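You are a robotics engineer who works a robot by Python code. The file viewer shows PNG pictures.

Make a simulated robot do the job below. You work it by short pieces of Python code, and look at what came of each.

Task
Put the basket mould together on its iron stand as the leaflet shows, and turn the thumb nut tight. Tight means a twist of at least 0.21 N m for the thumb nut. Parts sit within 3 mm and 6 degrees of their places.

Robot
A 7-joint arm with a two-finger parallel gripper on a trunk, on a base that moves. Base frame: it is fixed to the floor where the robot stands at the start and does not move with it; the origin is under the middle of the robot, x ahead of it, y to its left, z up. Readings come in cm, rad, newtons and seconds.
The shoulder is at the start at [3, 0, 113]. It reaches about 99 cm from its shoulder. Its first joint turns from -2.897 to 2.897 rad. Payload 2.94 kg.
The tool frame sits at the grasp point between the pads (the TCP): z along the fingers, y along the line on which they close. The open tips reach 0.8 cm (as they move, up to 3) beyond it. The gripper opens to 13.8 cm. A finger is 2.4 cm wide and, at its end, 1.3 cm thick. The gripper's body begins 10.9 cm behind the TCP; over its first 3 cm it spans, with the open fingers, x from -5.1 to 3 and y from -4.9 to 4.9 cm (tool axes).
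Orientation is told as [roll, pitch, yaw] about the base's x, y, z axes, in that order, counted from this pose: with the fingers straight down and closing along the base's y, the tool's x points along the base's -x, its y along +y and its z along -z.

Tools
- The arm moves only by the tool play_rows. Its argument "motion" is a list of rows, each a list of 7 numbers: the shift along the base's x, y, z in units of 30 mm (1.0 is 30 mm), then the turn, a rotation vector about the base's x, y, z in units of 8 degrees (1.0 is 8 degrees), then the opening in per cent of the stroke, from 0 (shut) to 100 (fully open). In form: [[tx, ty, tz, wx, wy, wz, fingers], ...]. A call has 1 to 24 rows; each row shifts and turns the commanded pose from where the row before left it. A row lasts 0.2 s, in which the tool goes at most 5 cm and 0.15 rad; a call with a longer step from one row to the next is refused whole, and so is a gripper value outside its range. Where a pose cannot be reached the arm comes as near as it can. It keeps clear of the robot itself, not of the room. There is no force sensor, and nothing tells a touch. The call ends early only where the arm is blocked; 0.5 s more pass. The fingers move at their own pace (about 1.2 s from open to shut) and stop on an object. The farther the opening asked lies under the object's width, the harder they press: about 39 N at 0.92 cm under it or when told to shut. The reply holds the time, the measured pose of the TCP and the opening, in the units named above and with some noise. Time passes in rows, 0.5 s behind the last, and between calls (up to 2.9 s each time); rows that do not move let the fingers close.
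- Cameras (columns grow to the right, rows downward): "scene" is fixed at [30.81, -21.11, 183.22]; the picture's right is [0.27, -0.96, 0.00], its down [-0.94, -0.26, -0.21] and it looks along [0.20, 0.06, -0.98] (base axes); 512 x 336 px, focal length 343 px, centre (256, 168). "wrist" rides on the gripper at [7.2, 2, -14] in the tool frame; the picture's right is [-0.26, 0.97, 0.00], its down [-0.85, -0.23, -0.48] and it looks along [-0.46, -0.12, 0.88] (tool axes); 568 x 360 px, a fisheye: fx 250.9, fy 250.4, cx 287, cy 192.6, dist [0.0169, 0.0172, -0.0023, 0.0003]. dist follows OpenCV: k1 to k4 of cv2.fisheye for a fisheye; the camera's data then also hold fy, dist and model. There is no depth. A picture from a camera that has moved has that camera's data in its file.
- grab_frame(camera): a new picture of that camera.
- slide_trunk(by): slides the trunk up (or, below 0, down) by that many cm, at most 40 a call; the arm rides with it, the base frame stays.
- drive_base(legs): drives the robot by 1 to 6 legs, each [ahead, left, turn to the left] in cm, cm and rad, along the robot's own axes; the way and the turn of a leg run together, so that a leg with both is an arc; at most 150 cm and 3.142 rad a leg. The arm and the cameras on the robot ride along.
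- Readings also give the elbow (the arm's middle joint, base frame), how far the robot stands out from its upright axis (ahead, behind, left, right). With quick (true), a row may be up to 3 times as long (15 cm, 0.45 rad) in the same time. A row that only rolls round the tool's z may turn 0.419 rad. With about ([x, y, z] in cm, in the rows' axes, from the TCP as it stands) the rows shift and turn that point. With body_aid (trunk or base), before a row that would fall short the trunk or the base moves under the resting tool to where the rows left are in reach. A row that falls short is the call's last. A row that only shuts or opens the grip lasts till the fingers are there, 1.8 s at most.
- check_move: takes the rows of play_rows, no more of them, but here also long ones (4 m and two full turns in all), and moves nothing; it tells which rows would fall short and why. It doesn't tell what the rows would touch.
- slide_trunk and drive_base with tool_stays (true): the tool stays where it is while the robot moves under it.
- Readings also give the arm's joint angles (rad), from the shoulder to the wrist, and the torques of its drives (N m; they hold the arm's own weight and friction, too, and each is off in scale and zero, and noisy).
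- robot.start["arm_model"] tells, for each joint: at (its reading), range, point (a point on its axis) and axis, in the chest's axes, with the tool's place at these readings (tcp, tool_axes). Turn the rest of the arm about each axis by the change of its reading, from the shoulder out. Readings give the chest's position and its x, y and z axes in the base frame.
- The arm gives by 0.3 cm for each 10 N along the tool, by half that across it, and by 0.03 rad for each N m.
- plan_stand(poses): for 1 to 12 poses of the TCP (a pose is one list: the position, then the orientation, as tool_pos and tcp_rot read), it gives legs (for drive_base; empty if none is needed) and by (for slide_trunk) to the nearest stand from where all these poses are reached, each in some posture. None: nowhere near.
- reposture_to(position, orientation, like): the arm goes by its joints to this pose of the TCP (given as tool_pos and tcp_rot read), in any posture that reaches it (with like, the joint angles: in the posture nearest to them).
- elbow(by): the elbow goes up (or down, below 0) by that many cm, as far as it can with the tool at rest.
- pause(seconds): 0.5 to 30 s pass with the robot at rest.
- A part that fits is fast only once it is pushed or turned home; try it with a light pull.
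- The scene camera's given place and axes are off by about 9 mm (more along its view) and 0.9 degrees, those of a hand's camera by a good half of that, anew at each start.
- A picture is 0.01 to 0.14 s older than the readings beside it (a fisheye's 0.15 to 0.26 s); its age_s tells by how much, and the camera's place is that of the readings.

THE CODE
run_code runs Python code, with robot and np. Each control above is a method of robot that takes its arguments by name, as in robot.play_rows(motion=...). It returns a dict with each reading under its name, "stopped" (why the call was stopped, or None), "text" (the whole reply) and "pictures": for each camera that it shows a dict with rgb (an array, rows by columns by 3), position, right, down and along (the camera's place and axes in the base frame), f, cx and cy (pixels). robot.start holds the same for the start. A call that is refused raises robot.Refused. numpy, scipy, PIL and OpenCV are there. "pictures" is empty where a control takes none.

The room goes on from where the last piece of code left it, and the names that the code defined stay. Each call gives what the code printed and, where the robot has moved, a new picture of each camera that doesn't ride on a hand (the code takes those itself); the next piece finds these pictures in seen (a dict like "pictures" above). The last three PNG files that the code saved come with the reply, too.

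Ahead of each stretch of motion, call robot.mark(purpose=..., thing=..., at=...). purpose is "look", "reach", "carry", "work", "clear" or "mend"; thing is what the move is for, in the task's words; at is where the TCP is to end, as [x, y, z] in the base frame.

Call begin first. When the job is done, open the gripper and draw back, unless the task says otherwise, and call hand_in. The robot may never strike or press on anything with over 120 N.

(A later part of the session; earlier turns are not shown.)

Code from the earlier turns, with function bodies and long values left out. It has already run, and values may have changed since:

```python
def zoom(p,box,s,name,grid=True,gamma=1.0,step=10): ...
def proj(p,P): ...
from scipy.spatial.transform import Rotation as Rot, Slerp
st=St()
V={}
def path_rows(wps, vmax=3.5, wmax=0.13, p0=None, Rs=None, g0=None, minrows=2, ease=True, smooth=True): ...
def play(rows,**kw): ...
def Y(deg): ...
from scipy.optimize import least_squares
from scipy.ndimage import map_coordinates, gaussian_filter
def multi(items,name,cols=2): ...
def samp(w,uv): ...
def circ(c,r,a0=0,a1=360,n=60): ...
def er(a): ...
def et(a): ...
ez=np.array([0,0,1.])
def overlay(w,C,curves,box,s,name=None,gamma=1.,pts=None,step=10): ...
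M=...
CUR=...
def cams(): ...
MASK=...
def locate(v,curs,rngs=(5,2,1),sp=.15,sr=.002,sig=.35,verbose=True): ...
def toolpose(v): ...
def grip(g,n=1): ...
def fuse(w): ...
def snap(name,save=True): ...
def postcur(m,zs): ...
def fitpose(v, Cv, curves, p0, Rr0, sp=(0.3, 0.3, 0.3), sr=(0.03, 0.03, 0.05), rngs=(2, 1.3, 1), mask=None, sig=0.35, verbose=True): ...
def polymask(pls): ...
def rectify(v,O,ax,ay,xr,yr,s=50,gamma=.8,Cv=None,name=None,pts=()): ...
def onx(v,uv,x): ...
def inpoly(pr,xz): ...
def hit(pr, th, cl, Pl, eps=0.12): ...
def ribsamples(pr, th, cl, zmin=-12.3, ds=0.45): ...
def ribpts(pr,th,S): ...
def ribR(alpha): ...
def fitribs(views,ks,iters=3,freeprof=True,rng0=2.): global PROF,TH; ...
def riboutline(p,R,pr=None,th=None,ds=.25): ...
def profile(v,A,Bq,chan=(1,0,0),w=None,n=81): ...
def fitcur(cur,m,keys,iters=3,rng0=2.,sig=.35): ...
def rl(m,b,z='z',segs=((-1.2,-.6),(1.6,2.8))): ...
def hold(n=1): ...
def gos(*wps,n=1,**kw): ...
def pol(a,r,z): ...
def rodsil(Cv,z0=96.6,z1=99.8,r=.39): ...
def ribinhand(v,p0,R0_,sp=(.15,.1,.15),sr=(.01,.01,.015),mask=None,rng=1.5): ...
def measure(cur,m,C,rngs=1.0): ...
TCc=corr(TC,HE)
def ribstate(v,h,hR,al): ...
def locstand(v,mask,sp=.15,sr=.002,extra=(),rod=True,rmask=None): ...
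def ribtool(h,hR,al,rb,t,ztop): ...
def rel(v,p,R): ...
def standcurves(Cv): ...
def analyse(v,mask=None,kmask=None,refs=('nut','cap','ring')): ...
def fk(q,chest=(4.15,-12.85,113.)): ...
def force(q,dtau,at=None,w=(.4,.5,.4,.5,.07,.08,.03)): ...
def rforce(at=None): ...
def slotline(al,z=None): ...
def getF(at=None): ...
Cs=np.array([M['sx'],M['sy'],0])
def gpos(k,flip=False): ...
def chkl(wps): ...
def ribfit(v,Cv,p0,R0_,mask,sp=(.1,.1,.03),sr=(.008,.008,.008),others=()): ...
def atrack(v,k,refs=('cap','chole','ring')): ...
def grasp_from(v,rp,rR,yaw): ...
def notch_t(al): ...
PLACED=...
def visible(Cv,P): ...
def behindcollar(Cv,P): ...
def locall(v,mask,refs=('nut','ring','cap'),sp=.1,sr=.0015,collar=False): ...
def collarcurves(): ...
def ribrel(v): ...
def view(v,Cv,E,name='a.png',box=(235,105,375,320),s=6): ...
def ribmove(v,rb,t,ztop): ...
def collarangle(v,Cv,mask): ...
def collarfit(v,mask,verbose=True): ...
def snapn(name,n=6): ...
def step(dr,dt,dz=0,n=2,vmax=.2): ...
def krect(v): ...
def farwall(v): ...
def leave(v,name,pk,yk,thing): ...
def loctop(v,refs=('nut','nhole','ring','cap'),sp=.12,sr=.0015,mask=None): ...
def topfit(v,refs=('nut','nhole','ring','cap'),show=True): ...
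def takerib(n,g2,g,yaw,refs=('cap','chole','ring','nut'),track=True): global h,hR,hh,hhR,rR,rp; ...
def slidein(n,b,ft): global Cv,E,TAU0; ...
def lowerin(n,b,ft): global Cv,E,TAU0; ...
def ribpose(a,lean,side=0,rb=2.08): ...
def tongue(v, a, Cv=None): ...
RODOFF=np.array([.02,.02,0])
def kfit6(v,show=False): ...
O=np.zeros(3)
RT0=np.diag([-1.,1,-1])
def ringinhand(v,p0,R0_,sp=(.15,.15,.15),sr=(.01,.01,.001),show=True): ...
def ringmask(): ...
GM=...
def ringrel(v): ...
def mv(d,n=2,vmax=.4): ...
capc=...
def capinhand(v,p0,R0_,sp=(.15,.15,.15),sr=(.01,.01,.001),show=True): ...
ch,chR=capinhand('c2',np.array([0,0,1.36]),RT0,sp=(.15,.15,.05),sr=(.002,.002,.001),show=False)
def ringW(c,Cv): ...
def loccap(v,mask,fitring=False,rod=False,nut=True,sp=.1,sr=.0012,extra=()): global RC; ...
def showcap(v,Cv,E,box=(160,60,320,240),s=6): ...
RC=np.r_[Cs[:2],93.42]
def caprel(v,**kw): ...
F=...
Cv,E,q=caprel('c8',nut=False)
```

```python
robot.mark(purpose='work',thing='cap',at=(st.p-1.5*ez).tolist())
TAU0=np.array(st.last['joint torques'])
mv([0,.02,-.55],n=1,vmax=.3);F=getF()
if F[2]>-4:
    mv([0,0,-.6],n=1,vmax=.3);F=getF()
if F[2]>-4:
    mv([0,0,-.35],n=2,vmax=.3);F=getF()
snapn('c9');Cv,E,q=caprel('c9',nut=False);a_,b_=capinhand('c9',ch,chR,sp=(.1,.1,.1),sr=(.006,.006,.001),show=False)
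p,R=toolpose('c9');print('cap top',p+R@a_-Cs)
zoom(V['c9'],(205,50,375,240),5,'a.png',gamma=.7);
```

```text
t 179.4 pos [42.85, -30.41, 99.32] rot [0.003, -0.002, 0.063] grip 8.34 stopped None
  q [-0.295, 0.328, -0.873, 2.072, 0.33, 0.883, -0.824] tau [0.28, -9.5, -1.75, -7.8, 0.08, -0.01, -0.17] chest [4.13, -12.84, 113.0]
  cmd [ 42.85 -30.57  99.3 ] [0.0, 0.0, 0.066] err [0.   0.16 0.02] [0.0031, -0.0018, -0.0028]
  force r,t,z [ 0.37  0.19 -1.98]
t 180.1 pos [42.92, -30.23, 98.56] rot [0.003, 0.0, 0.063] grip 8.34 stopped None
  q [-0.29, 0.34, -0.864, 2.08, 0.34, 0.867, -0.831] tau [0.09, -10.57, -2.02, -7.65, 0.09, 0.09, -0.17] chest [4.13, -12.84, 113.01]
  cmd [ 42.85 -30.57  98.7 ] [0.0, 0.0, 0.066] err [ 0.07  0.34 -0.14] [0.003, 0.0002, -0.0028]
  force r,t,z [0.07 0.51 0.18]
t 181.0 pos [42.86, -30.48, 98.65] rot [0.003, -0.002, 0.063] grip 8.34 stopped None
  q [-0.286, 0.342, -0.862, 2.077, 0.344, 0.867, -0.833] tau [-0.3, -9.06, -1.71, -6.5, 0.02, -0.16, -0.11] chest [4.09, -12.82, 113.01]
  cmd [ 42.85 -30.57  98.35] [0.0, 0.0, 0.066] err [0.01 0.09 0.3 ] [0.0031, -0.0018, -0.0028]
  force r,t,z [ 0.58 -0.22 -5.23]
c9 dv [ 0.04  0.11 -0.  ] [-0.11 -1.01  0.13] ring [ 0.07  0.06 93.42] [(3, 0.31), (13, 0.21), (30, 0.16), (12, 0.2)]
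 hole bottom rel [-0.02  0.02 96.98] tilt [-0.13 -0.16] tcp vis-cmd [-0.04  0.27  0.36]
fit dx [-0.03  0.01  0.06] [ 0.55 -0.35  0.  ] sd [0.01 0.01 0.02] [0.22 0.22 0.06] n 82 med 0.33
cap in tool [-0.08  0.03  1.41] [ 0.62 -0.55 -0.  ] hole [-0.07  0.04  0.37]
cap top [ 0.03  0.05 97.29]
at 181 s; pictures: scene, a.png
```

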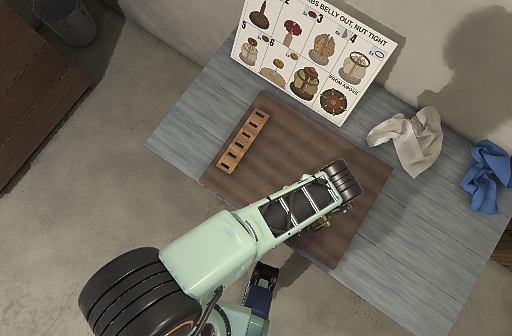

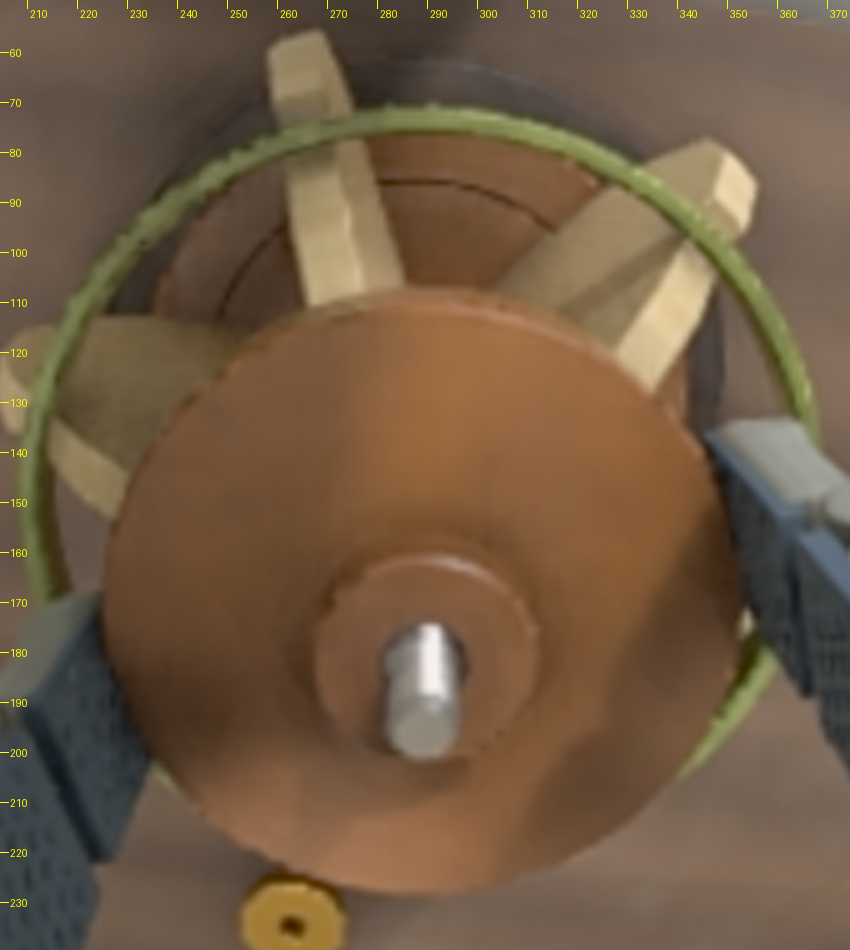

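```python
N0=np.array([M['nx'],M['ny'],0])
def nutang(v,c,z,Cv=None):
    Cv=Cv or cams()[v];rs=np.linspace(1.2,1.8,61);A=np.arange(0,360,3.);o=[]
    for a in A:
        prof=samp(V[v],proj(Cv,c*[1,1,0]+rs[:,None]*er(a)+z*ez));g=np.gradient(gaussian_filter(prof[:,1]+prof[:,0]-prof[:,2],3));o.append(rs[g.argmin()])
    o=np.array(o);a=np.radians(A)
    X=np.stack([a*0+1]+[f(k*a) for k in(1,2,10) for f in(np.cos,np.sin)],1)
    s=least_squares(lambda x:X@x-o,np.r_[1.5,np.zeros(6)],loss='soft_l1',f_scale=.02).x
    va=np.degrees(np.arctan2(s[6],s[5]))/10
    print(v,'r %.2f off'%s[0],s[1:3],'amp %.3f vertex %.1f flat normal %.1f'%(np.hypot(s[5],s[6]),va%36,(va+18)%36));return (va+18)%36,s
for v in('g1','g2','k4','k3','c9'): nutang(v,N0,M['nz'])
multi([rectify(v,np.r_[N0[:2],M['nz']],np.array([1.,0,0]),np.array([0,1.,0]),(-2.5,2.5),(-2.5,2.5),100) for v in('g1','g2')],'a.png',2)
```

```text
g1 r 1.55 off [-0.01  0.02] amp 0.026 vertex 18.6 flat normal 0.6
g2 r 1.54 off [ 0.01 -0.  ] amp 0.026 vertex 18.6 flat normal 0.6
k4 r 1.54 off [ 0.01 -0.01] amp 0.023 vertex 17.1 flat normal 35.1
k3 r 1.55 off [0.01 0.01] amp 0.015 vertex 19.6 flat normal 1.6
c9 r 1.56 off [-0.01  0.04] amp 0.022 vertex 15.5 flat normal 33.5
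at 181 s; pictures: a.png
```

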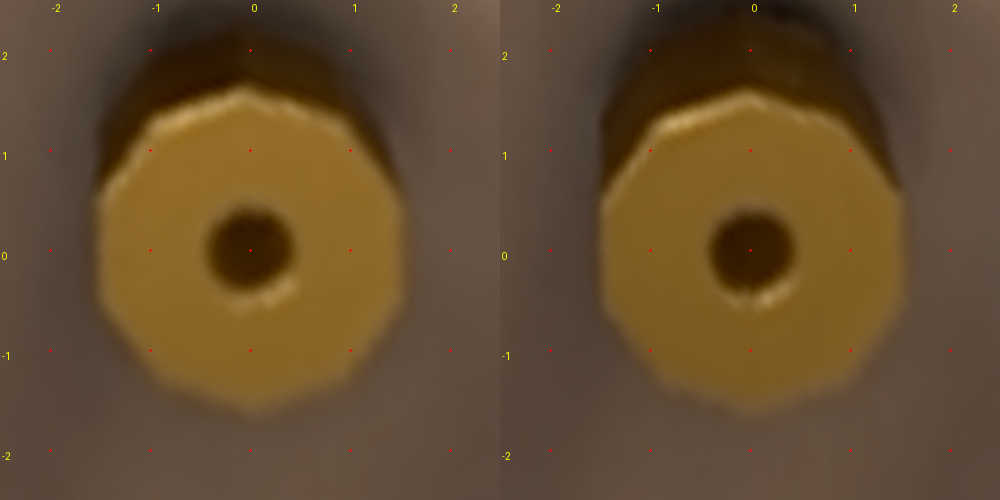

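```python
YN=Y(90.6)
ph=N0+[-.1,-.15,88]
chkl([(st.p+5*ez,st.R),(ph,YN),(ph-3.6*ez,YN),(Cs+104*ez,Y(115)),(Cs+102*ez,Y(0)),(Cs+102*ez,Y(-100)),(Cs+101.5*ez,Y(-200))])
robot.mark(purpose='clear',thing='cap',at=(st.p*[1,1,0]+103*ez).tolist())
play([[0,0,.2/3,0,0,0,55],[0,0,0,0,0,0,70]])
p1=st.p*[1,1,0]+103.2*ez
rows=path_rows([(p1,None,70),(p1+[7,-3.2,.3],Y(35),55),(ph+[-1.5,.7,10],Y(72),36),(ph,YN,32)],vmax=3.3)
play(rows[:2])
robot.mark(purpose='reach',thing='thumb nut',at=(N0+84.4*ez).tolist())
play(rows[2:]+[[0,0,0,0,0,0,32]]*2)
snapn('n1');zoom(V['n1'],(0,0,568,360),2.5,'w.png',step=20);
```

```text
every row is in reach
t 181.7 pos [42.86, -30.48, 98.65] rot [0.003, -0.002, 0.063] grip 9.64 stopped None
  q [-0.286, 0.34, -0.862, 2.079, 0.342, 0.867, -0.831] tau [0.05, -9.84, -2.02, -7.84, 0.05, 0.06, -0.16] chest [4.13, -12.84, 113.0]
  cmd [ 42.85 -30.57  98.55] [0.0, 0.0, 0.066] err [0.01 0.09 0.1 ] [0.0031, -0.0018, -0.0028]
t 182.6 pos [42.79, -30.28, 102.29] rot [0.0, -0.001, 0.062] grip 9.64 stopped None
  q [-0.335, 0.262, -0.901, 2.04, 0.255, 0.951, -0.756] tau [0.27, -8.81, -1.39, -8.72, 0.07, 0.11, -0.17] chest [4.12, -12.84, 113.0]
  cmd [ 42.85 -30.57 102.18] [0.0, 0.0, 0.066] err [-0.06  0.29  0.11] [0.0001, -0.001, -0.0038]
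t 186.1 pos [58.25, -36.83, 88.04] rot [0.0, 0.0, 1.578] grip 4.46 stopped None
  q [0.195, 0.827, -0.37, 1.501, 0.354, 0.881, -2.258] tau [-0.25, -20.16, -2.35, -7.71, -0.01, 0.04, -0.1] chest [4.13, -12.84, 113.0]
  cmd [ 58.09 -37.37  88.  ] [0.0, 0.0, 1.581] err [0.16 0.54 0.04] [-0.0, -0.0, -0.0033]
at 186 s; pictures: scene, w.png
```

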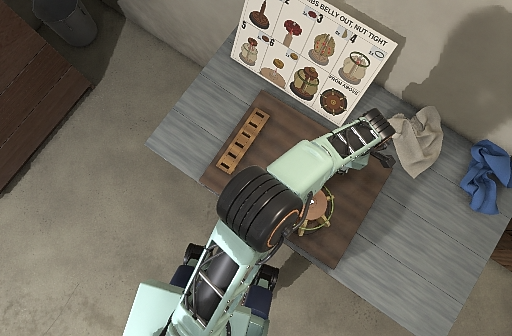

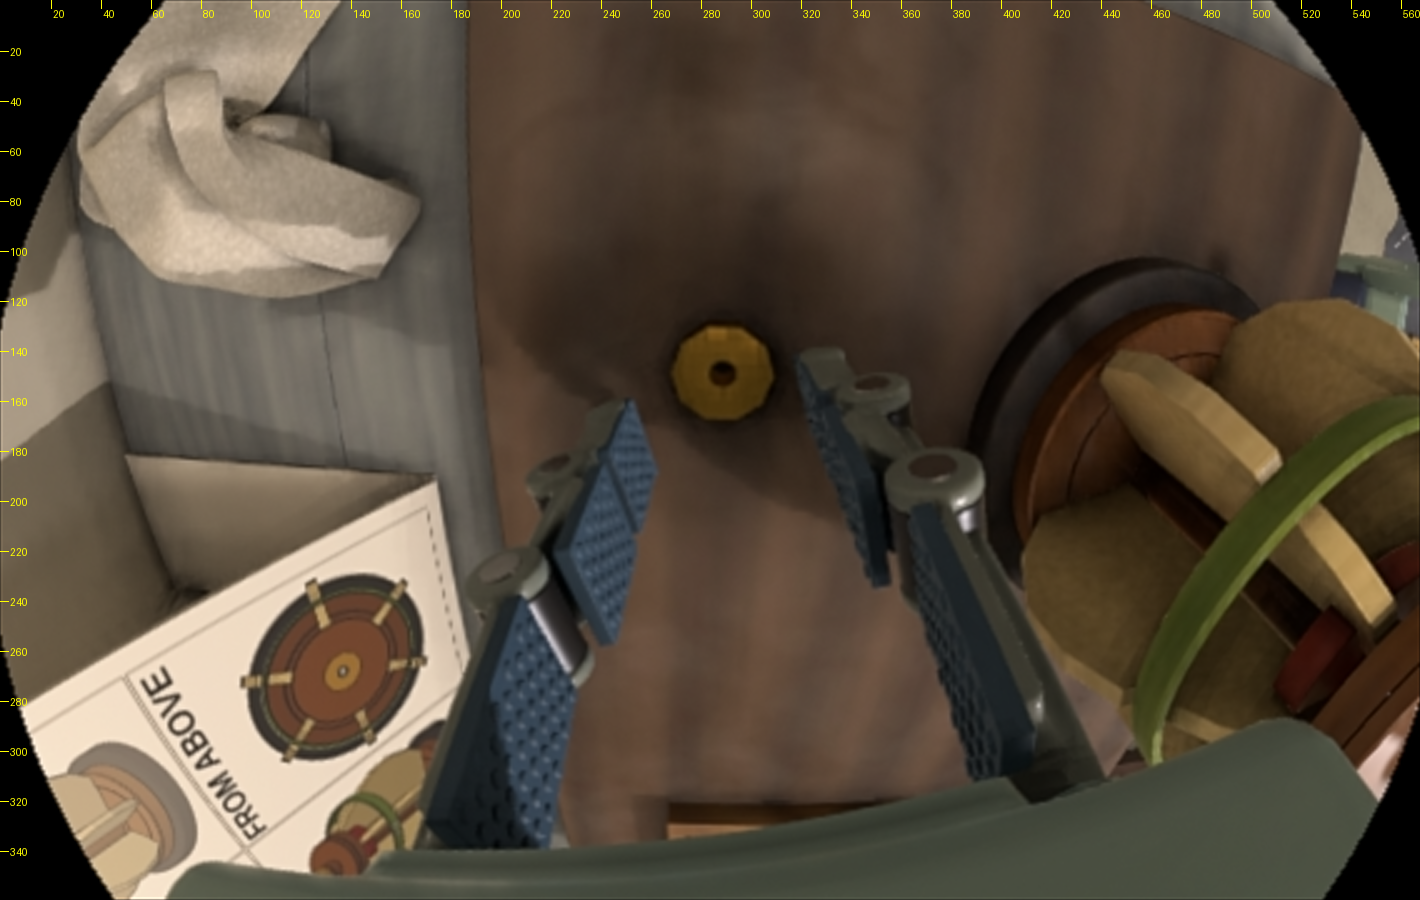

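```python
def poly10(rf,a0,z=0,n=3):
    P=[];T=[]
    for k_ in range(10):
        a=a0+36*k_
        for s in np.linspace(-.3,.3,n): P.append(rf*er(a)+s*et(a)+z*ez);T.append(et(a))
    return np.array(P),np.array(T)
MASK['n1']=GM[1:2]
Cv=locate('n1',('nut','nhole'),rngs=(3,1.5,1),sp=.1,sr=.0012)
p,R=toolpose('n1');print(p-st.p,R.T@(N0+M['nz']*ez-p));nutang('n1',N0,M['nz'])
tg=V['n1']['cp']+(N0+84.4*ez)-p
gos((tg,YN,32),vmax=1.6,n=2)
snapn('n2');MASK['n2']=GM[1:2]
Cv=locate('n2',('nut','nhole'),rngs=(3,1.5,1),sp=.1,sr=.0012)
p,R=toolpose('n2');nh=R.T@(N0+M['nz']*ez-p);print(p,nh)
overlay(V['n2'],Cv,[CUR[k_][0](M)[0] for k_ in('nut','nhole')],(240,120,340,210),9,'a.png',gamma=.7);
```

```text
n1 dv [ 0.09  0.01 -0.13] [-0.16 -0.21 -0.08] n 42 med px 0.2014368254436335
[ 0.21  0.52 -0.12] [0.37 0.11 5.35]
n1 r 1.55 off [-0.  0.] amp 0.027 vertex 18.6 flat normal 0.6
t 187.5 pos [57.9, -37.5, 84.52] rot [0.0, -0.002, 1.578] grip 4.46 stopped None
  q [0.208, 0.888, -0.374, 1.504, 0.396, 0.827, -2.3] tau [-0.26, -20.29, -2.53, -7.28, -0.07, -0.04, -0.15] chest [4.12, -12.84, 112.98]
  cmd [ 57.99 -37.74  84.52] [0.0, 0.0, 1.581] err [-0.09  0.24  0.  ] [0.002, 0.0, -0.0033]
n2 dv [ 0.08  0.03 -0.17] [-0.18 -0.09 -0.07] n 42 med px 0.2167428551448437
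[ 57.96 -37.46  84.37] [-0.23 -0.24  1.83]
at 187 s; pictures: scene, a.png
```

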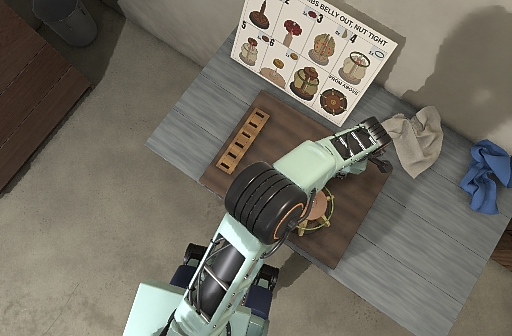

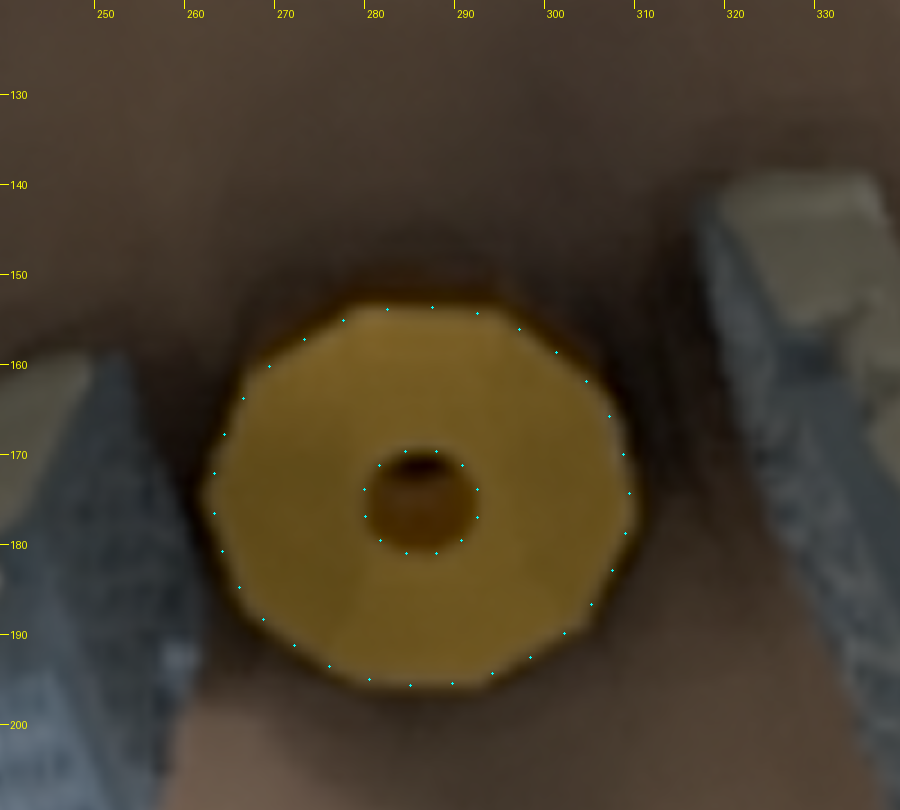

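```python
mv([.22,.27,-.05],n=1,vmax=.5)
grip(0);play(hold(1))
snapn('n3')
nutc=[(poly10(1.53,0),dict(chan=[1,1,-1],thr=3,rng=1.3)),(circ(O,.43,n=20),dict(chan=[1,1,0],thr=3,rng=1.2))]
RN0=RT0@Rot.from_euler('z',18,degrees=True).as_matrix()
def nutinhand(v,p0,R0_,sp=(.15,.1,.08),sr=(.003,.003,.03),show=True):
    p,R,E=fitpose(v,TCc,nutc,p0,R0_,sp=sp,sr=sr,rngs=(3,1.5,1))
    print('nut in tool',p,np.degrees(Rot.from_matrix(R@RN0.T).as_rotvec()))
    if show: overlay(V[v],TCc,[c[0][0]@R.T+p for c in nutc],(240,120,340,220),9,'a.png',gamma=.7,pts=E)
    return p,R
nh,nhR=nutinhand('n3',np.array([0,0,1.93]),RN0)
```

```text
t 187.9 pos [58.28, -37.25, 84.53] rot [0.002, 0.0, 1.578] grip 4.46 stopped None
  q [0.202, 0.89, -0.374, 1.501, 0.394, 0.829, -2.292] tau [-0.33, -19.63, -2.66, -7.8, -0.11, 0.05, -0.1] chest [4.13, -12.83, 112.98]
  cmd [ 58.21 -37.47  84.47] [0.0, 0.0, 1.581] err [0.07 0.22 0.06] [-0.0, 0.002, -0.0033]
t 188.7 pos [58.13, -37.08, 84.45] rot [0.002, -0.002, 1.578] grip 3.19 stopped None
  q [0.202, 0.89, -0.372, 1.499, 0.394, 0.827, -2.292] tau [-0.25, -19.91, -2.36, -7.7, 0.03, 0.01, -0.13] chest [4.12, -12.84, 112.99]
  cmd [ 58.21 -37.47  84.47] [0.0, 0.0, 1.581] err [-0.08  0.39 -0.02] [0.002, 0.002, -0.0033]
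t 189.0 pos [58.13, -37.08, 84.45] rot [0.002, 0.0, 1.578] grip 3.19 stopped None
  q [0.202, 0.89, -0.374, 1.499, 0.394, 0.827, -2.292] tau [-0.31, -20.04, -2.36, -7.72, 0.03, 0.0, -0.13] chest [4.12, -12.84, 112.98]
  cmd [ 58.21 -37.47  84.47] [0.0, 0.0, 1.581] err [-0.08  0.39 -0.02] [-0.0, 0.002, -0.0033]
fit dx [-0.02 -0.01 -0.01] [-0.01 -0.03  0.34] sd [0.02 0.01 0.04] [0.17 0.17 1.02] n 48 med 0.14
nut in tool [-0.02 -0.01  1.92] [-0.01 -0.03  0.34]
at 189 s; pictures: scene, a.png
```

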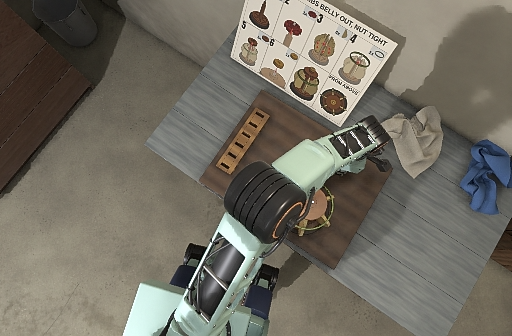

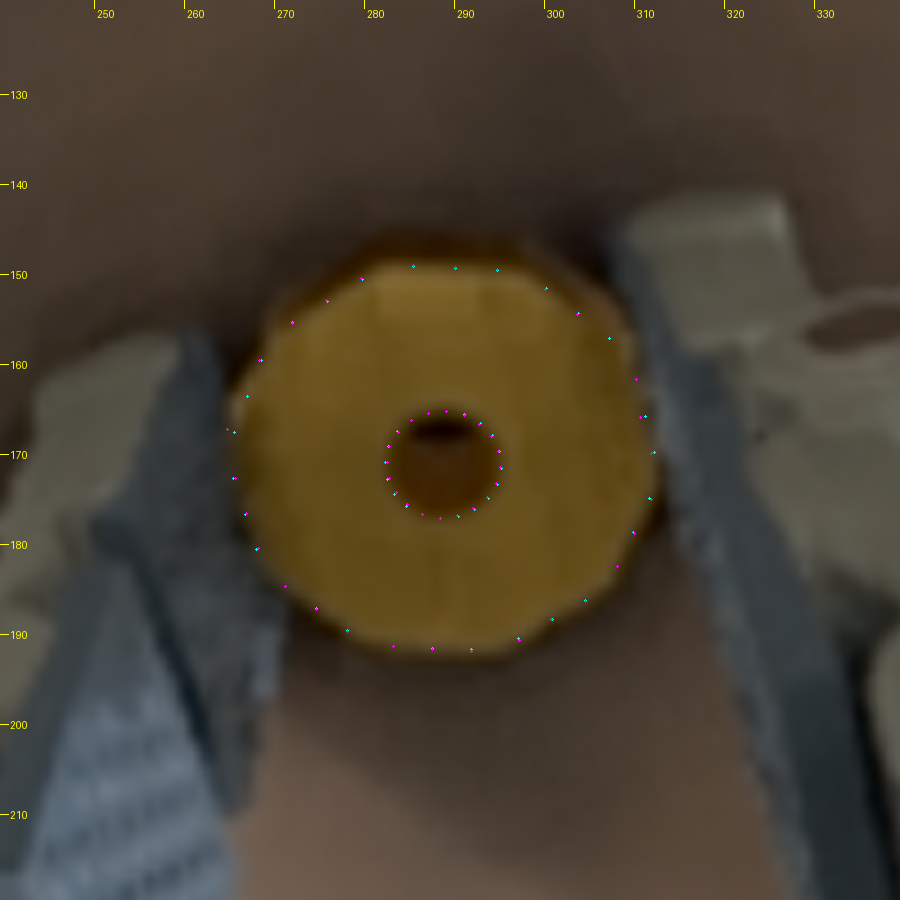

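```python
YS=122.
u=(N0-Cs)/np.linalg.norm(N0-Cs)
pt=Cs+RODOFF+104.0*ez-np.array([.0,.2,0])
robot.mark(purpose='carry',thing='thumb nut',at=(Cs+103.3*ez).tolist())
c=pt*[1,1,0]
gos((st.p+4*ez,YN,0),(c+13*u+99*ez,Y(105),0),(c+6.5*u+104.3*ez,Y(117),0),(c+1.5*u+104.4*ez,Y(YS),0),(pt,Y(YS),0),vmax=3.0,n=2)
TAU0=np.array(st.last['joint torques'])
snapn('n4');nutinhand('n4',nh,nhR,show=False);zoom(V['n4'],(200,50,380,240),6,'a.png',gamma=.7);
```

```text
t 191.9 pos [42.96, -30.43, 104.09] rot [0.008, 0.0, 2.129] grip 3.19 stopped None
  q [0.117, 0.169, -0.37, 2.0, 0.066, 0.99, -2.642] tau [-0.05, -10.78, -0.3, -8.88, 0.05, 0.04, -0.08] chest [4.14, -12.84, 112.99]
  cmd [ 42.88 -30.49 104.  ] [0.0, 0.0, 2.129] err [0.08 0.06 0.09] [-0.0042, 0.0068, -0.0003]
fit dx [-0.04  0.02  0.07] [-0.03  0.01  0.48] sd [0.02 0.01 0.05] [0.17 0.17 1.1 ] n 49 med 0.18
nut in tool [-0.06  0.01  2.  ] [-0.04 -0.03  0.81]
at 192 s; pictures: scene, a.png
```

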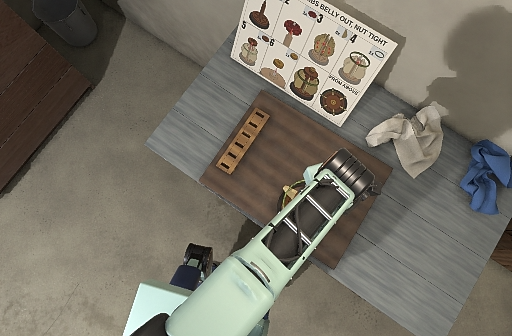

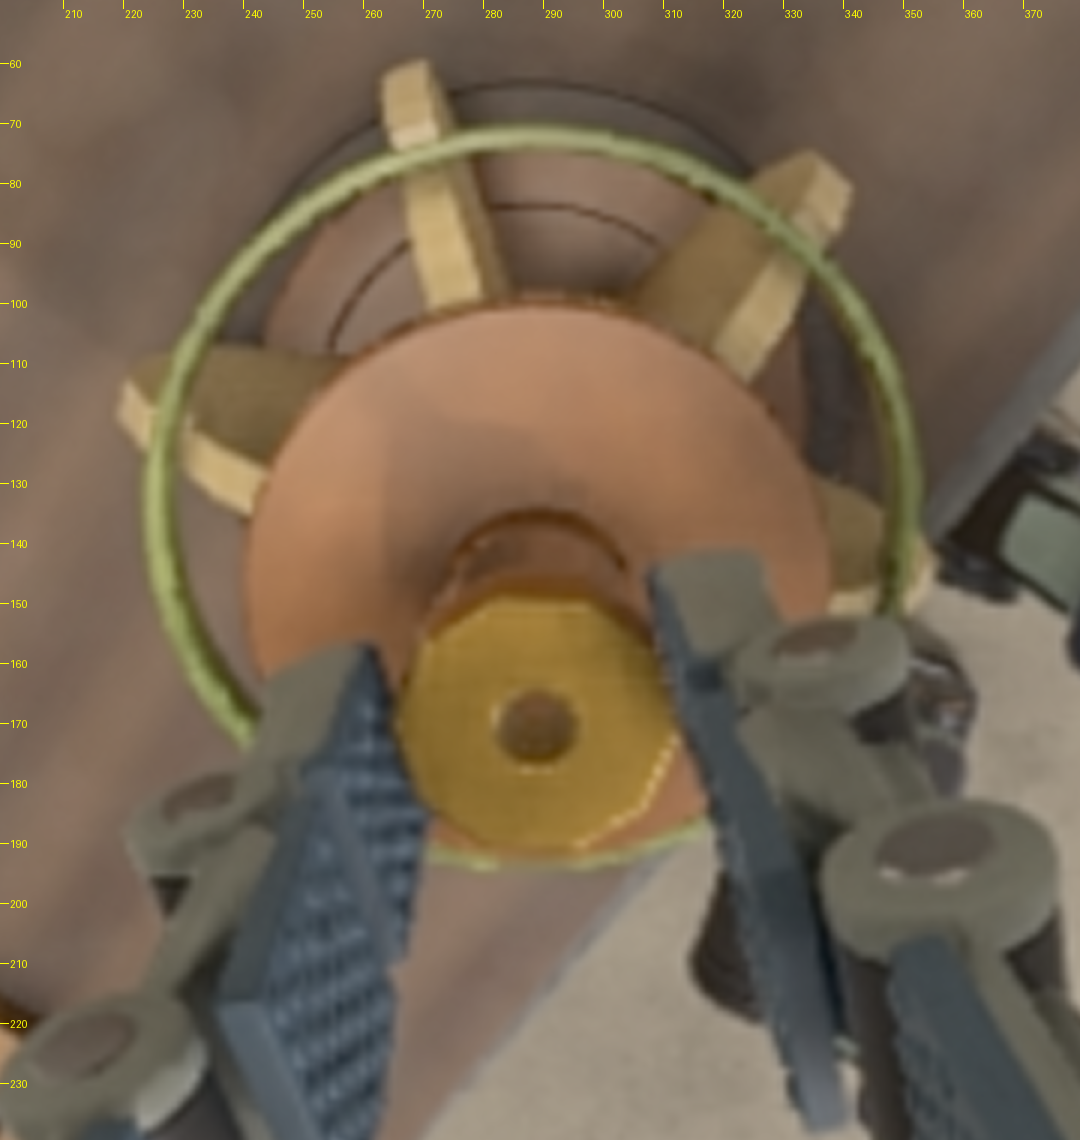

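```python
NM=[[tuple(x) for x in proj(TCc,circ([0,0,-.6],1.95,n=20)[0]@nhR.T+nh)],[(240,162),(262,154),(272,195),(262,300),(160,345),(218,180)],[(305,142),(327,138),(355,160),(380,200),(430,320),(350,320),(318,200)],GM[1]]
KC=np.r_[Cs[:2]+[.02,.04],97.29]
_vis=visible
def visible(Cv,P):
    vis=_vis(Cv,P)
    f=(Cv['position'][2]-96.6)/(Cv['position'][2]-P[:,2]);q=Cv['position']+(P-Cv['position'])*f[:,None]
    return vis&((np.linalg.norm((q-KC)[:,:2],axis=1)>4.5)|(P[:,2]>97))
def nutrel(v,usecap=True,**kw):
    ex=[(circ(KC,4.19,n=60),dict(chan=[1,0,-.6],thr=3,rng=1.3))] if usecap else []
    Cv,E=loccap(v,NM,nut=False,extra=ex,**kw);p,R=toolpose(v);q=p+R@(nh+[0,0,1.35])-Cs-RODOFF
    print(' nut bottom rel',q,'tilt',np.degrees(-R[:2,2]),'tcp vis-cmd',p-V[v]['cp']);return Cv,E,q
Cv,E,q=nutrel('n4',False,fitring=True)
kc,kR_,E2=fitpose('n4',Cv,capc[:1],KC,np.eye(3),sp=(.2,.2,.05),sr=(.003,.003,.001),mask=polymask(NM));print('cap',kc-Cs)
Cv,E,q=nutrel('n4',True)
overlay(V['n4'],Cv,[CUR[k_][0](M)[0] for k_ in['base','groove']]+[x[0] for x in ringW(RC,Cv)]+[circ(KC,4.19)[0],circ(KC+[0,0,1.04],1.36,n=30)[0]]+[riboutline(p_,R_,ds=.6) for p_,R_ in PLACED],(210,50,370,210),7,'a.png',gamma=.8,pts=E);
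```

```text
n4 dv [0.15 0.08 0.01] [ 0.37 -0.76 -0.17] ring [ 0.05  0.08 93.43] [(6, 0.51), (14, 0.08), (30, 0.15), (29, 0.09)]
 nut bottom rel [  0.16  -0.04 100.86] tilt [0.36 0.15] tcp vis-cmd [0.19 0.15 0.13]
fit dx [ 0.03  0.07 -0.02] [ 0.05  0.05 -0.  ] sd [0.01 0.01 0.03] [0.17 0.17 0.06] n 54 med 0.26
cap [ 0.05  0.11 97.27]
n4 dv [0.15 0.02 0.01] [ 1.71 -0.88 -0.14] ring [ 0.05  0.08 93.43] [(6, 0.46), (14, 0.07), (30, 0.15), (29, 0.11), (34, 0.26)]
 nut bottom rel [  0.16  -0.08 100.86] tilt [0.35 0.07] tcp vis-cmd [0.18 0.11 0.14]
at 192 s; pictures: a.png
```

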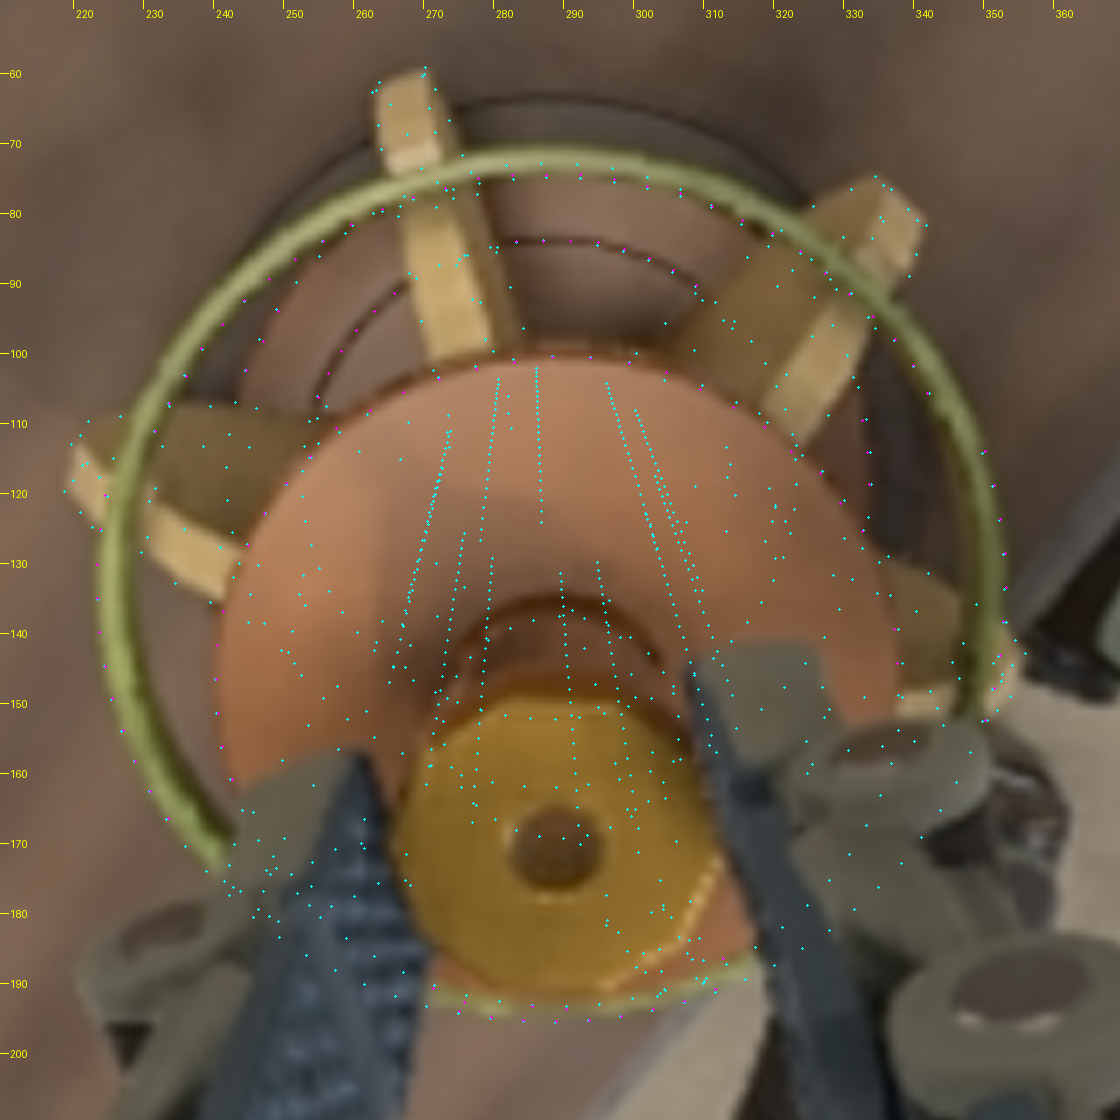

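```python
KC=np.r_[Cs[:2]+[.04,.07],97.28]
mv([-.15,.06,-.5],n=2,vmax=.3)
snapn('n5');Cv,E,q=nutrel('n5')
```

```text
t 192.8 pos [42.92, -30.2, 103.5] rot [0.008, 0.0, 2.129] grip 3.19 stopped None
  q [0.119, 0.173, -0.368, 2.016, 0.068, 0.97, -2.644] tau [0.16, -10.6, -0.32, -9.2, 0.08, -0.07, -0.18] chest [4.12, -12.84, 112.99]
  cmd [ 42.73 -30.43 103.5 ] [0.0, 0.0, 2.129] err [0.19 0.23 0.  ] [-0.0042, 0.0068, -0.0003]
n5 dv [ 0.02 -0.   -0.06] [ 0.73  0.64 -0.02] ring [ 0.05  0.08 93.43] [(6, 0.16), (13, 0.12), (30, 0.2), (29, 0.15), (34, 0.21)]
 nut bottom rel [ -0.03   0.06 100.33] tilt [0.4  0.12] tcp vis-cmd [0.14 0.18 0.1 ]
at 193 s; pictures: scene
```

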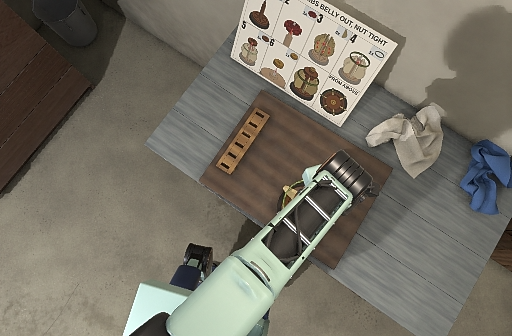

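```python
TAU0=np.array(st.last['joint torques'])
mv([.03,-.04,-.45],n=2,vmax=.2);F=getF()
snapn('n6');Cv,E,q=nutrel('n6');nutinhand('n6',nh,nhR,show=False)
multi([zoom(V[v],(260,140,320,200),10,None,gamma=.6) for v in('n5','n6')],'a.png',2)
```

```text
t 193.9 pos [42.92, -30.28, 103.17] rot [0.008, 0.0, 2.129] grip 3.19 stopped None
  q [0.122, 0.182, -0.367, 2.021, 0.073, 0.958, -2.649] tau [-0.14, -11.69, -0.47, -8.84, -0.04, 0.05, -0.13] chest [4.13, -12.84, 112.99]
  cmd [ 42.76 -30.47 103.05] [0.0, 0.0, 2.129] err [0.16 0.19 0.12] [-0.0042, 0.0068, -0.0003]
  force r,t,z [-0.66 -0.09  1.71]
n6 dv [ 0.06 -0.05 -0.17] [ 1.04  0.27 -0.05] ring [ 0.05  0.08 93.43] [(6, 0.52), (13, 0.11), (30, 0.21), (28, 0.12), (39, 0.36)]
 nut bottom rel [-0.03  0.01 99.75] tilt [0.43 0.08] tcp vis-cmd [ 0.12  0.17 -0.02]
fit dx [-0.04  0.03  0.08] [-0.04  0.02  0.22] sd [0.02 0.01 0.05] [0.17 0.17 1.09] n 50 med 0.19
nut in tool [-0.06  0.02  2.01] [-0.05 -0.01  0.56]
at 194 s; pictures: scene, a.png
```

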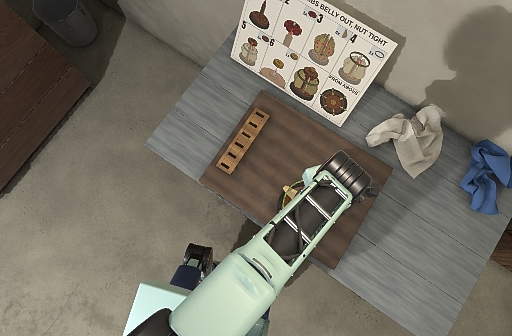

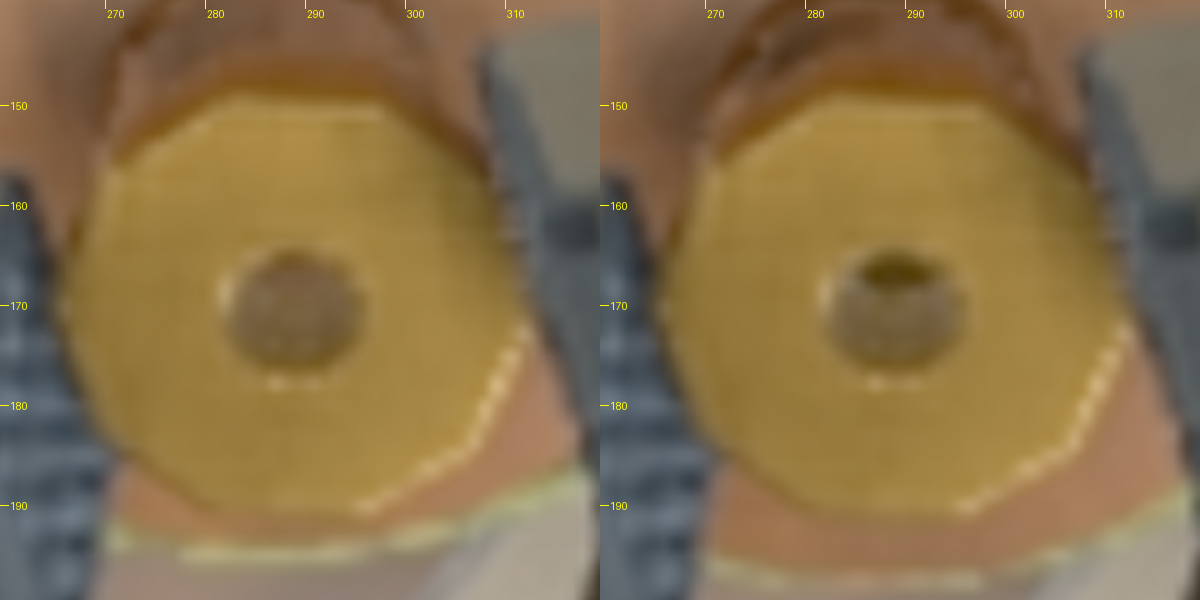

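```python
for i in range(4):
    mv([0,0,-.28],n=1,vmax=.3);F=getF()
    if F[2]<-2.5 or np.hypot(*F[:2])>4: break
play(hold(1));F=getF()
snapn('n7');Cv,E,q=nutrel('n7');nutinhand('n7',nh,nhR,show=False)
multi([zoom(V[v],(260,125,320,200),10,None,gamma=.6) for v in('n6','n7')],'a.png',2)
```

```text
t 194.4 pos [42.83, -30.2, 102.76] rot [0.008, 0.001, 2.127] grip 3.19 stopped None
  q [0.12, 0.183, -0.367, 2.028, 0.073, 0.944, -2.646] tau [-0.13, -10.59, -0.07, -8.5, 0.34, 0.47, -0.17] chest [4.14, -12.85, 113.0]
  cmd [ 42.76 -30.47 102.77] [0.0, 0.0, 2.129] err [ 0.07  0.27 -0.01] [-0.0051, 0.0063, -0.0023]
  force r,t,z [-1.17  1.92  0.43]
t 194.9 pos [43.03, -30.18, 102.47] rot [0.008, 0.0, 2.127] grip 3.19 stopped None
  q [0.12, 0.187, -0.365, 2.032, 0.075, 0.939, -2.648] tau [-0.83, -10.53, 0.4, -7.82, 0.42, 0.58, -0.09] chest [4.14, -12.87, 113.0]
  cmd [ 42.76 -30.47 102.49] [0.0, 0.0, 2.129] err [ 0.27  0.29 -0.02] [-0.0042, 0.0068, -0.0023]
  force r,t,z [-1.3   2.61 -0.29]
t 195.5 pos [42.94, -30.4, 102.19] rot [0.005, 0.004, 2.126] grip 3.19 stopped None
  q [0.124, 0.188, -0.365, 2.039, 0.079, 0.927, -2.653] tau [-0.48, -11.4, 0.37, -6.76, 0.28, 1.09, -0.11] chest [4.17, -12.88, 112.99]
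  cmd [ 42.76 -30.47 102.21] [0.0, 0.0, 2.129] err [ 0.18  0.07 -0.02] [-0.006, 0.0021, -0.0033]
  force r,t,z [-3.28  3.08  1.26]
t 195.8 pos [42.94, -30.4, 102.19] rot [0.005, 0.004, 2.126] grip 3.19 stopped None
  q [0.124, 0.188, -0.365, 2.039, 0.077, 0.925, -2.651] tau [-0.76, -10.84, 0.24, -6.95, 0.29, 1.24, -0.1] chest [4.16, -12.88, 112.99]
  cmd [ 42.76 -30.47 102.21] [0.0, 0.0, 2.129] err [ 0.18  0.07 -0.02] [-0.006, 0.0021, -0.0033]
  force r,t,z [-3.67  3.38  0.99]
n7 dv [ 0.01  0.06 -0.08] [ 1.61 -0.25 -0.02] ring [ 0.05  0.08 93.43] [(7, 0.16), (13, 0.13), (30, 0.19), (19, 0.12), (35, 0.29)]
 nut bottom rel [-0.02 -0.02 98.92] tilt [0.07 0.22] tcp vis-cmd [ 0.11  0.15 -0.02]
fit dx [-0.03  0.02  0.08] [-0.04  0.    0.57] sd [0.02 0.01 0.05] [0.17 0.17 1.09] n 50 med 0.3
nut in tool [-0.05  0.01  2.  ] [-0.06 -0.03  0.91]
at 196 s; pictures: scene, a.png
```

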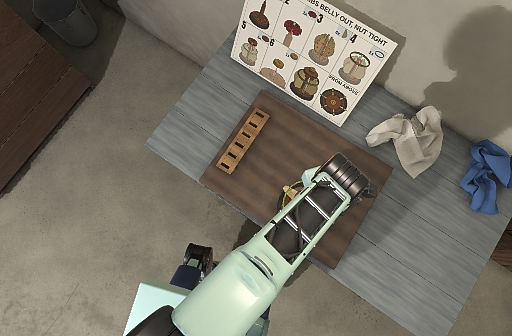

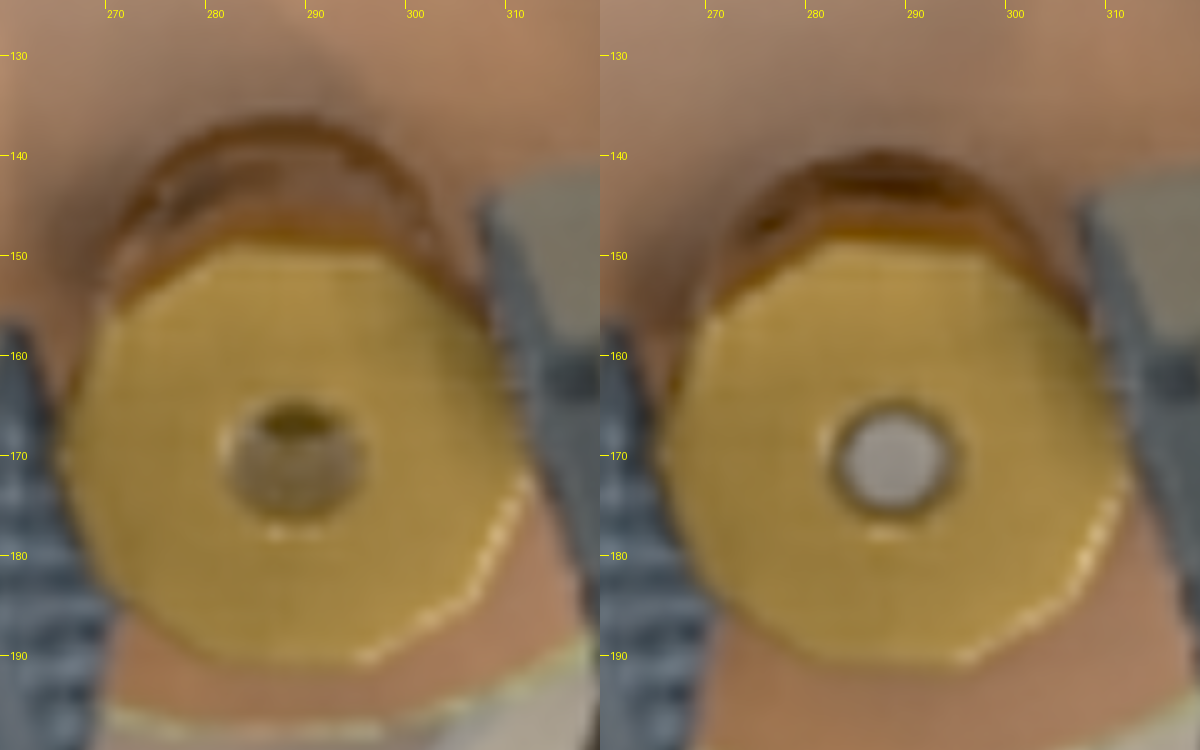

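```python
mv([.08,-.07,-.2],n=1,vmax=.3);F=getF()
for i in range(3):
    if F[2]<-2.5 or np.hypot(*F[:2])>6: break
    d=-F[:2]*.012
    mv([d[0],d[1],-.18],n=1,vmax=.3);F=getF()
play(hold(1));F=getF()
snapn('n8');Cv,E,q=nutrel('n8');nutinhand('n8',nh,nhR,show=False)
multi([zoom(V[v],(260,125,320,200),10,None,gamma=.6) for v in('n7','n8')],'a.png',2)
```

```text
t 196.3 pos [42.94, -30.4, 102.19] rot [0.005, 0.003, 2.126] grip 3.19 stopped None
  q [0.124, 0.192, -0.365, 2.037, 0.079, 0.927, -2.653] tau [-0.86, -10.4, 0.49, -6.67, 0.47, 0.53, -0.17] chest [4.11, -12.86, 113.0]
  cmd [ 42.84 -30.54 102.01] [0.0, 0.0, 2.129] err [0.1  0.14 0.18] [-0.0052, 0.0027, -0.0033]
  force r,t,z [-1.09  2.75 -2.07]
t 196.9 pos [42.94, -30.4, 102.19] rot [0.005, 0.003, 2.126] grip 3.19 stopped None
  q [0.126, 0.194, -0.365, 2.035, 0.08, 0.929, -2.655] tau [0.07, -7.57, 0.1, -6.27, 0.21, 0.05, -0.18] chest [4.08, -12.82, 113.0]
  cmd [ 42.86 -30.57 101.83] [0.0, 0.0, 2.129] err [0.08 0.17 0.36] [-0.0052, 0.0027, -0.0033]
  force r,t,z [-0.15  0.69 -8.43]
t 197.2 pos [42.94, -30.4, 102.19] rot [0.005, 0.003, 2.126] grip 3.19 stopped None
  q [0.126, 0.194, -0.365, 2.035, 0.08, 0.929, -2.655] tau [-0.33, -8.34, -0.11, -6.41, 0.09, 0.1, -0.13] chest [4.08, -12.82, 113.0]
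  cmd [ 42.86 -30.57 101.83] [0.0, 0.0, 2.129] err [0.08 0.17 0.36] [-0.0052, 0.0027, -0.0033]
  force r,t,z [-0.55  0.45 -6.77]
n8 dv [ 0.02  0.06 -0.08] [ 1.7  -0.09 -0.03] ring [ 0.05  0.08 93.43] [(6, 0.16), (13, 0.15), (30, 0.15), (19, 0.13), (35, 0.33)]
 nut bottom rel [-0.02 -0.02 98.92] tilt [0.12 0.14] tcp vis-cmd [0.02 0.25 0.36]
fit dx [-0.03  0.02  0.08] [-0.04  0.01  0.52] sd [0.02 0.01 0.05] [0.17 0.17 1.08] n 50 med 0.26
nut in tool [-0.05  0.01  2.01] [-0.06 -0.02  0.85]
at 197 s; pictures: scene, a.png
```

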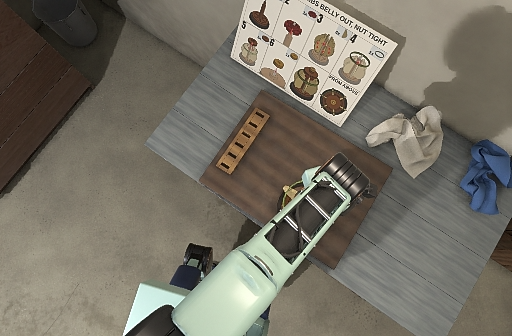

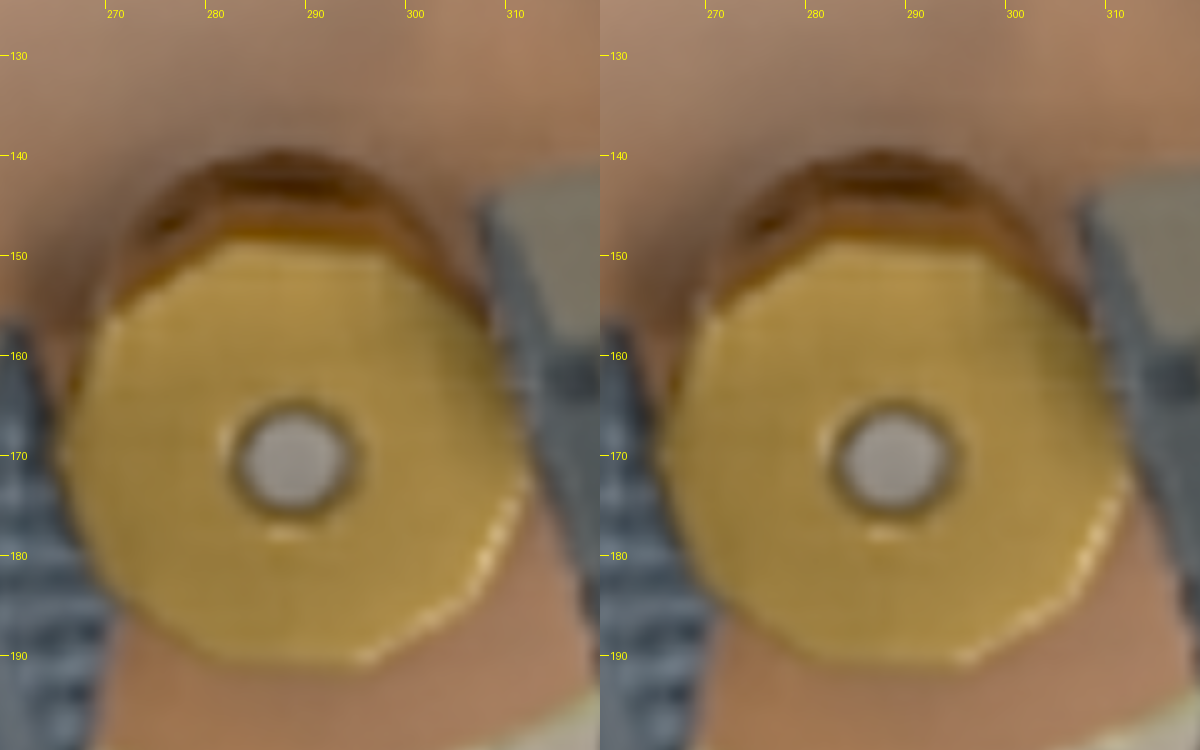

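```python
r=robot.grab_frame(camera='wrist');print([k_ for k_ in r if k_!='pictures'])
def taus(n=12):
    o=[robot.grab_frame(camera='scene').get('joint torques') for i in range(n)]
    return None if o[0] is None else np.array(o)
T_=taus(6);print(T_)
def roll(deg,n=None,hold_=1,dz=0):
    n=n or int(np.ceil(abs(deg)/23.5))
    rows=[[0,0,0,0,0,deg/n/8,st.g]]*n
    if dz: rows=[[0,0,dz/3,0,0,0,st.g]]+rows
    return play(rows+hold(hold_))
robot.mark(purpose='work',thing='thumb nut',at=(st.p*[1,1,0]+101.65*ez).tolist())
roll(-90,n=5,hold_=2);F=getF()
snapn('n9');Cv,E,q=nutrel('n9');nutinhand('n9',nh,nhR,show=False)
multi([zoom(V[v],(260,125,320,200),10,None,gamma=.6) for v in('n8','n9')],'a.png',2)
```

```text
['stopped', 'text', 'taken']
None
t 198.7 pos [42.94, -30.41, 102.16] rot [0.003, 0.001, 0.558] grip 3.19 stopped None
  q [-0.08, 0.218, -0.6, 2.033, 0.152, 0.935, -1.155] tau [-0.79, -8.76, -0.53, -6.66, 0.18, -0.01, -0.08] chest [4.1, -12.84, 113.04]
  cmd [ 42.86 -30.57 101.83] [0.0, 0.0, 0.559] err [0.08 0.16 0.33] [0.002, 0.0024, -0.0005]
  force r,t,z [ 0.01  0.55 -6.36]
n9 dv [-0.05  0.11 -0.07] [-0.44 -0.57  0.14] ring [ 0.05  0.08 93.43] [(6, 0.68), (14, 0.2), (30, 0.14), (22, 0.14), (26, 0.4)]
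 nut bottom rel [-0.03 -0.   98.85] tilt [ 0.07 -0.07] tcp vis-cmd [-0.03  0.28  0.3 ]
fit dx [-0.02  0.01  0.02] [ 0.01  0.01 -0.68] sd [0.02 0.01 0.05] [0.17 0.17 1.09] n 45 med 0.21
nut in tool [-0.04  0.    1.94] [-0.01 -0.02 -0.35]
at 199 s; pictures: scene, a.png
```

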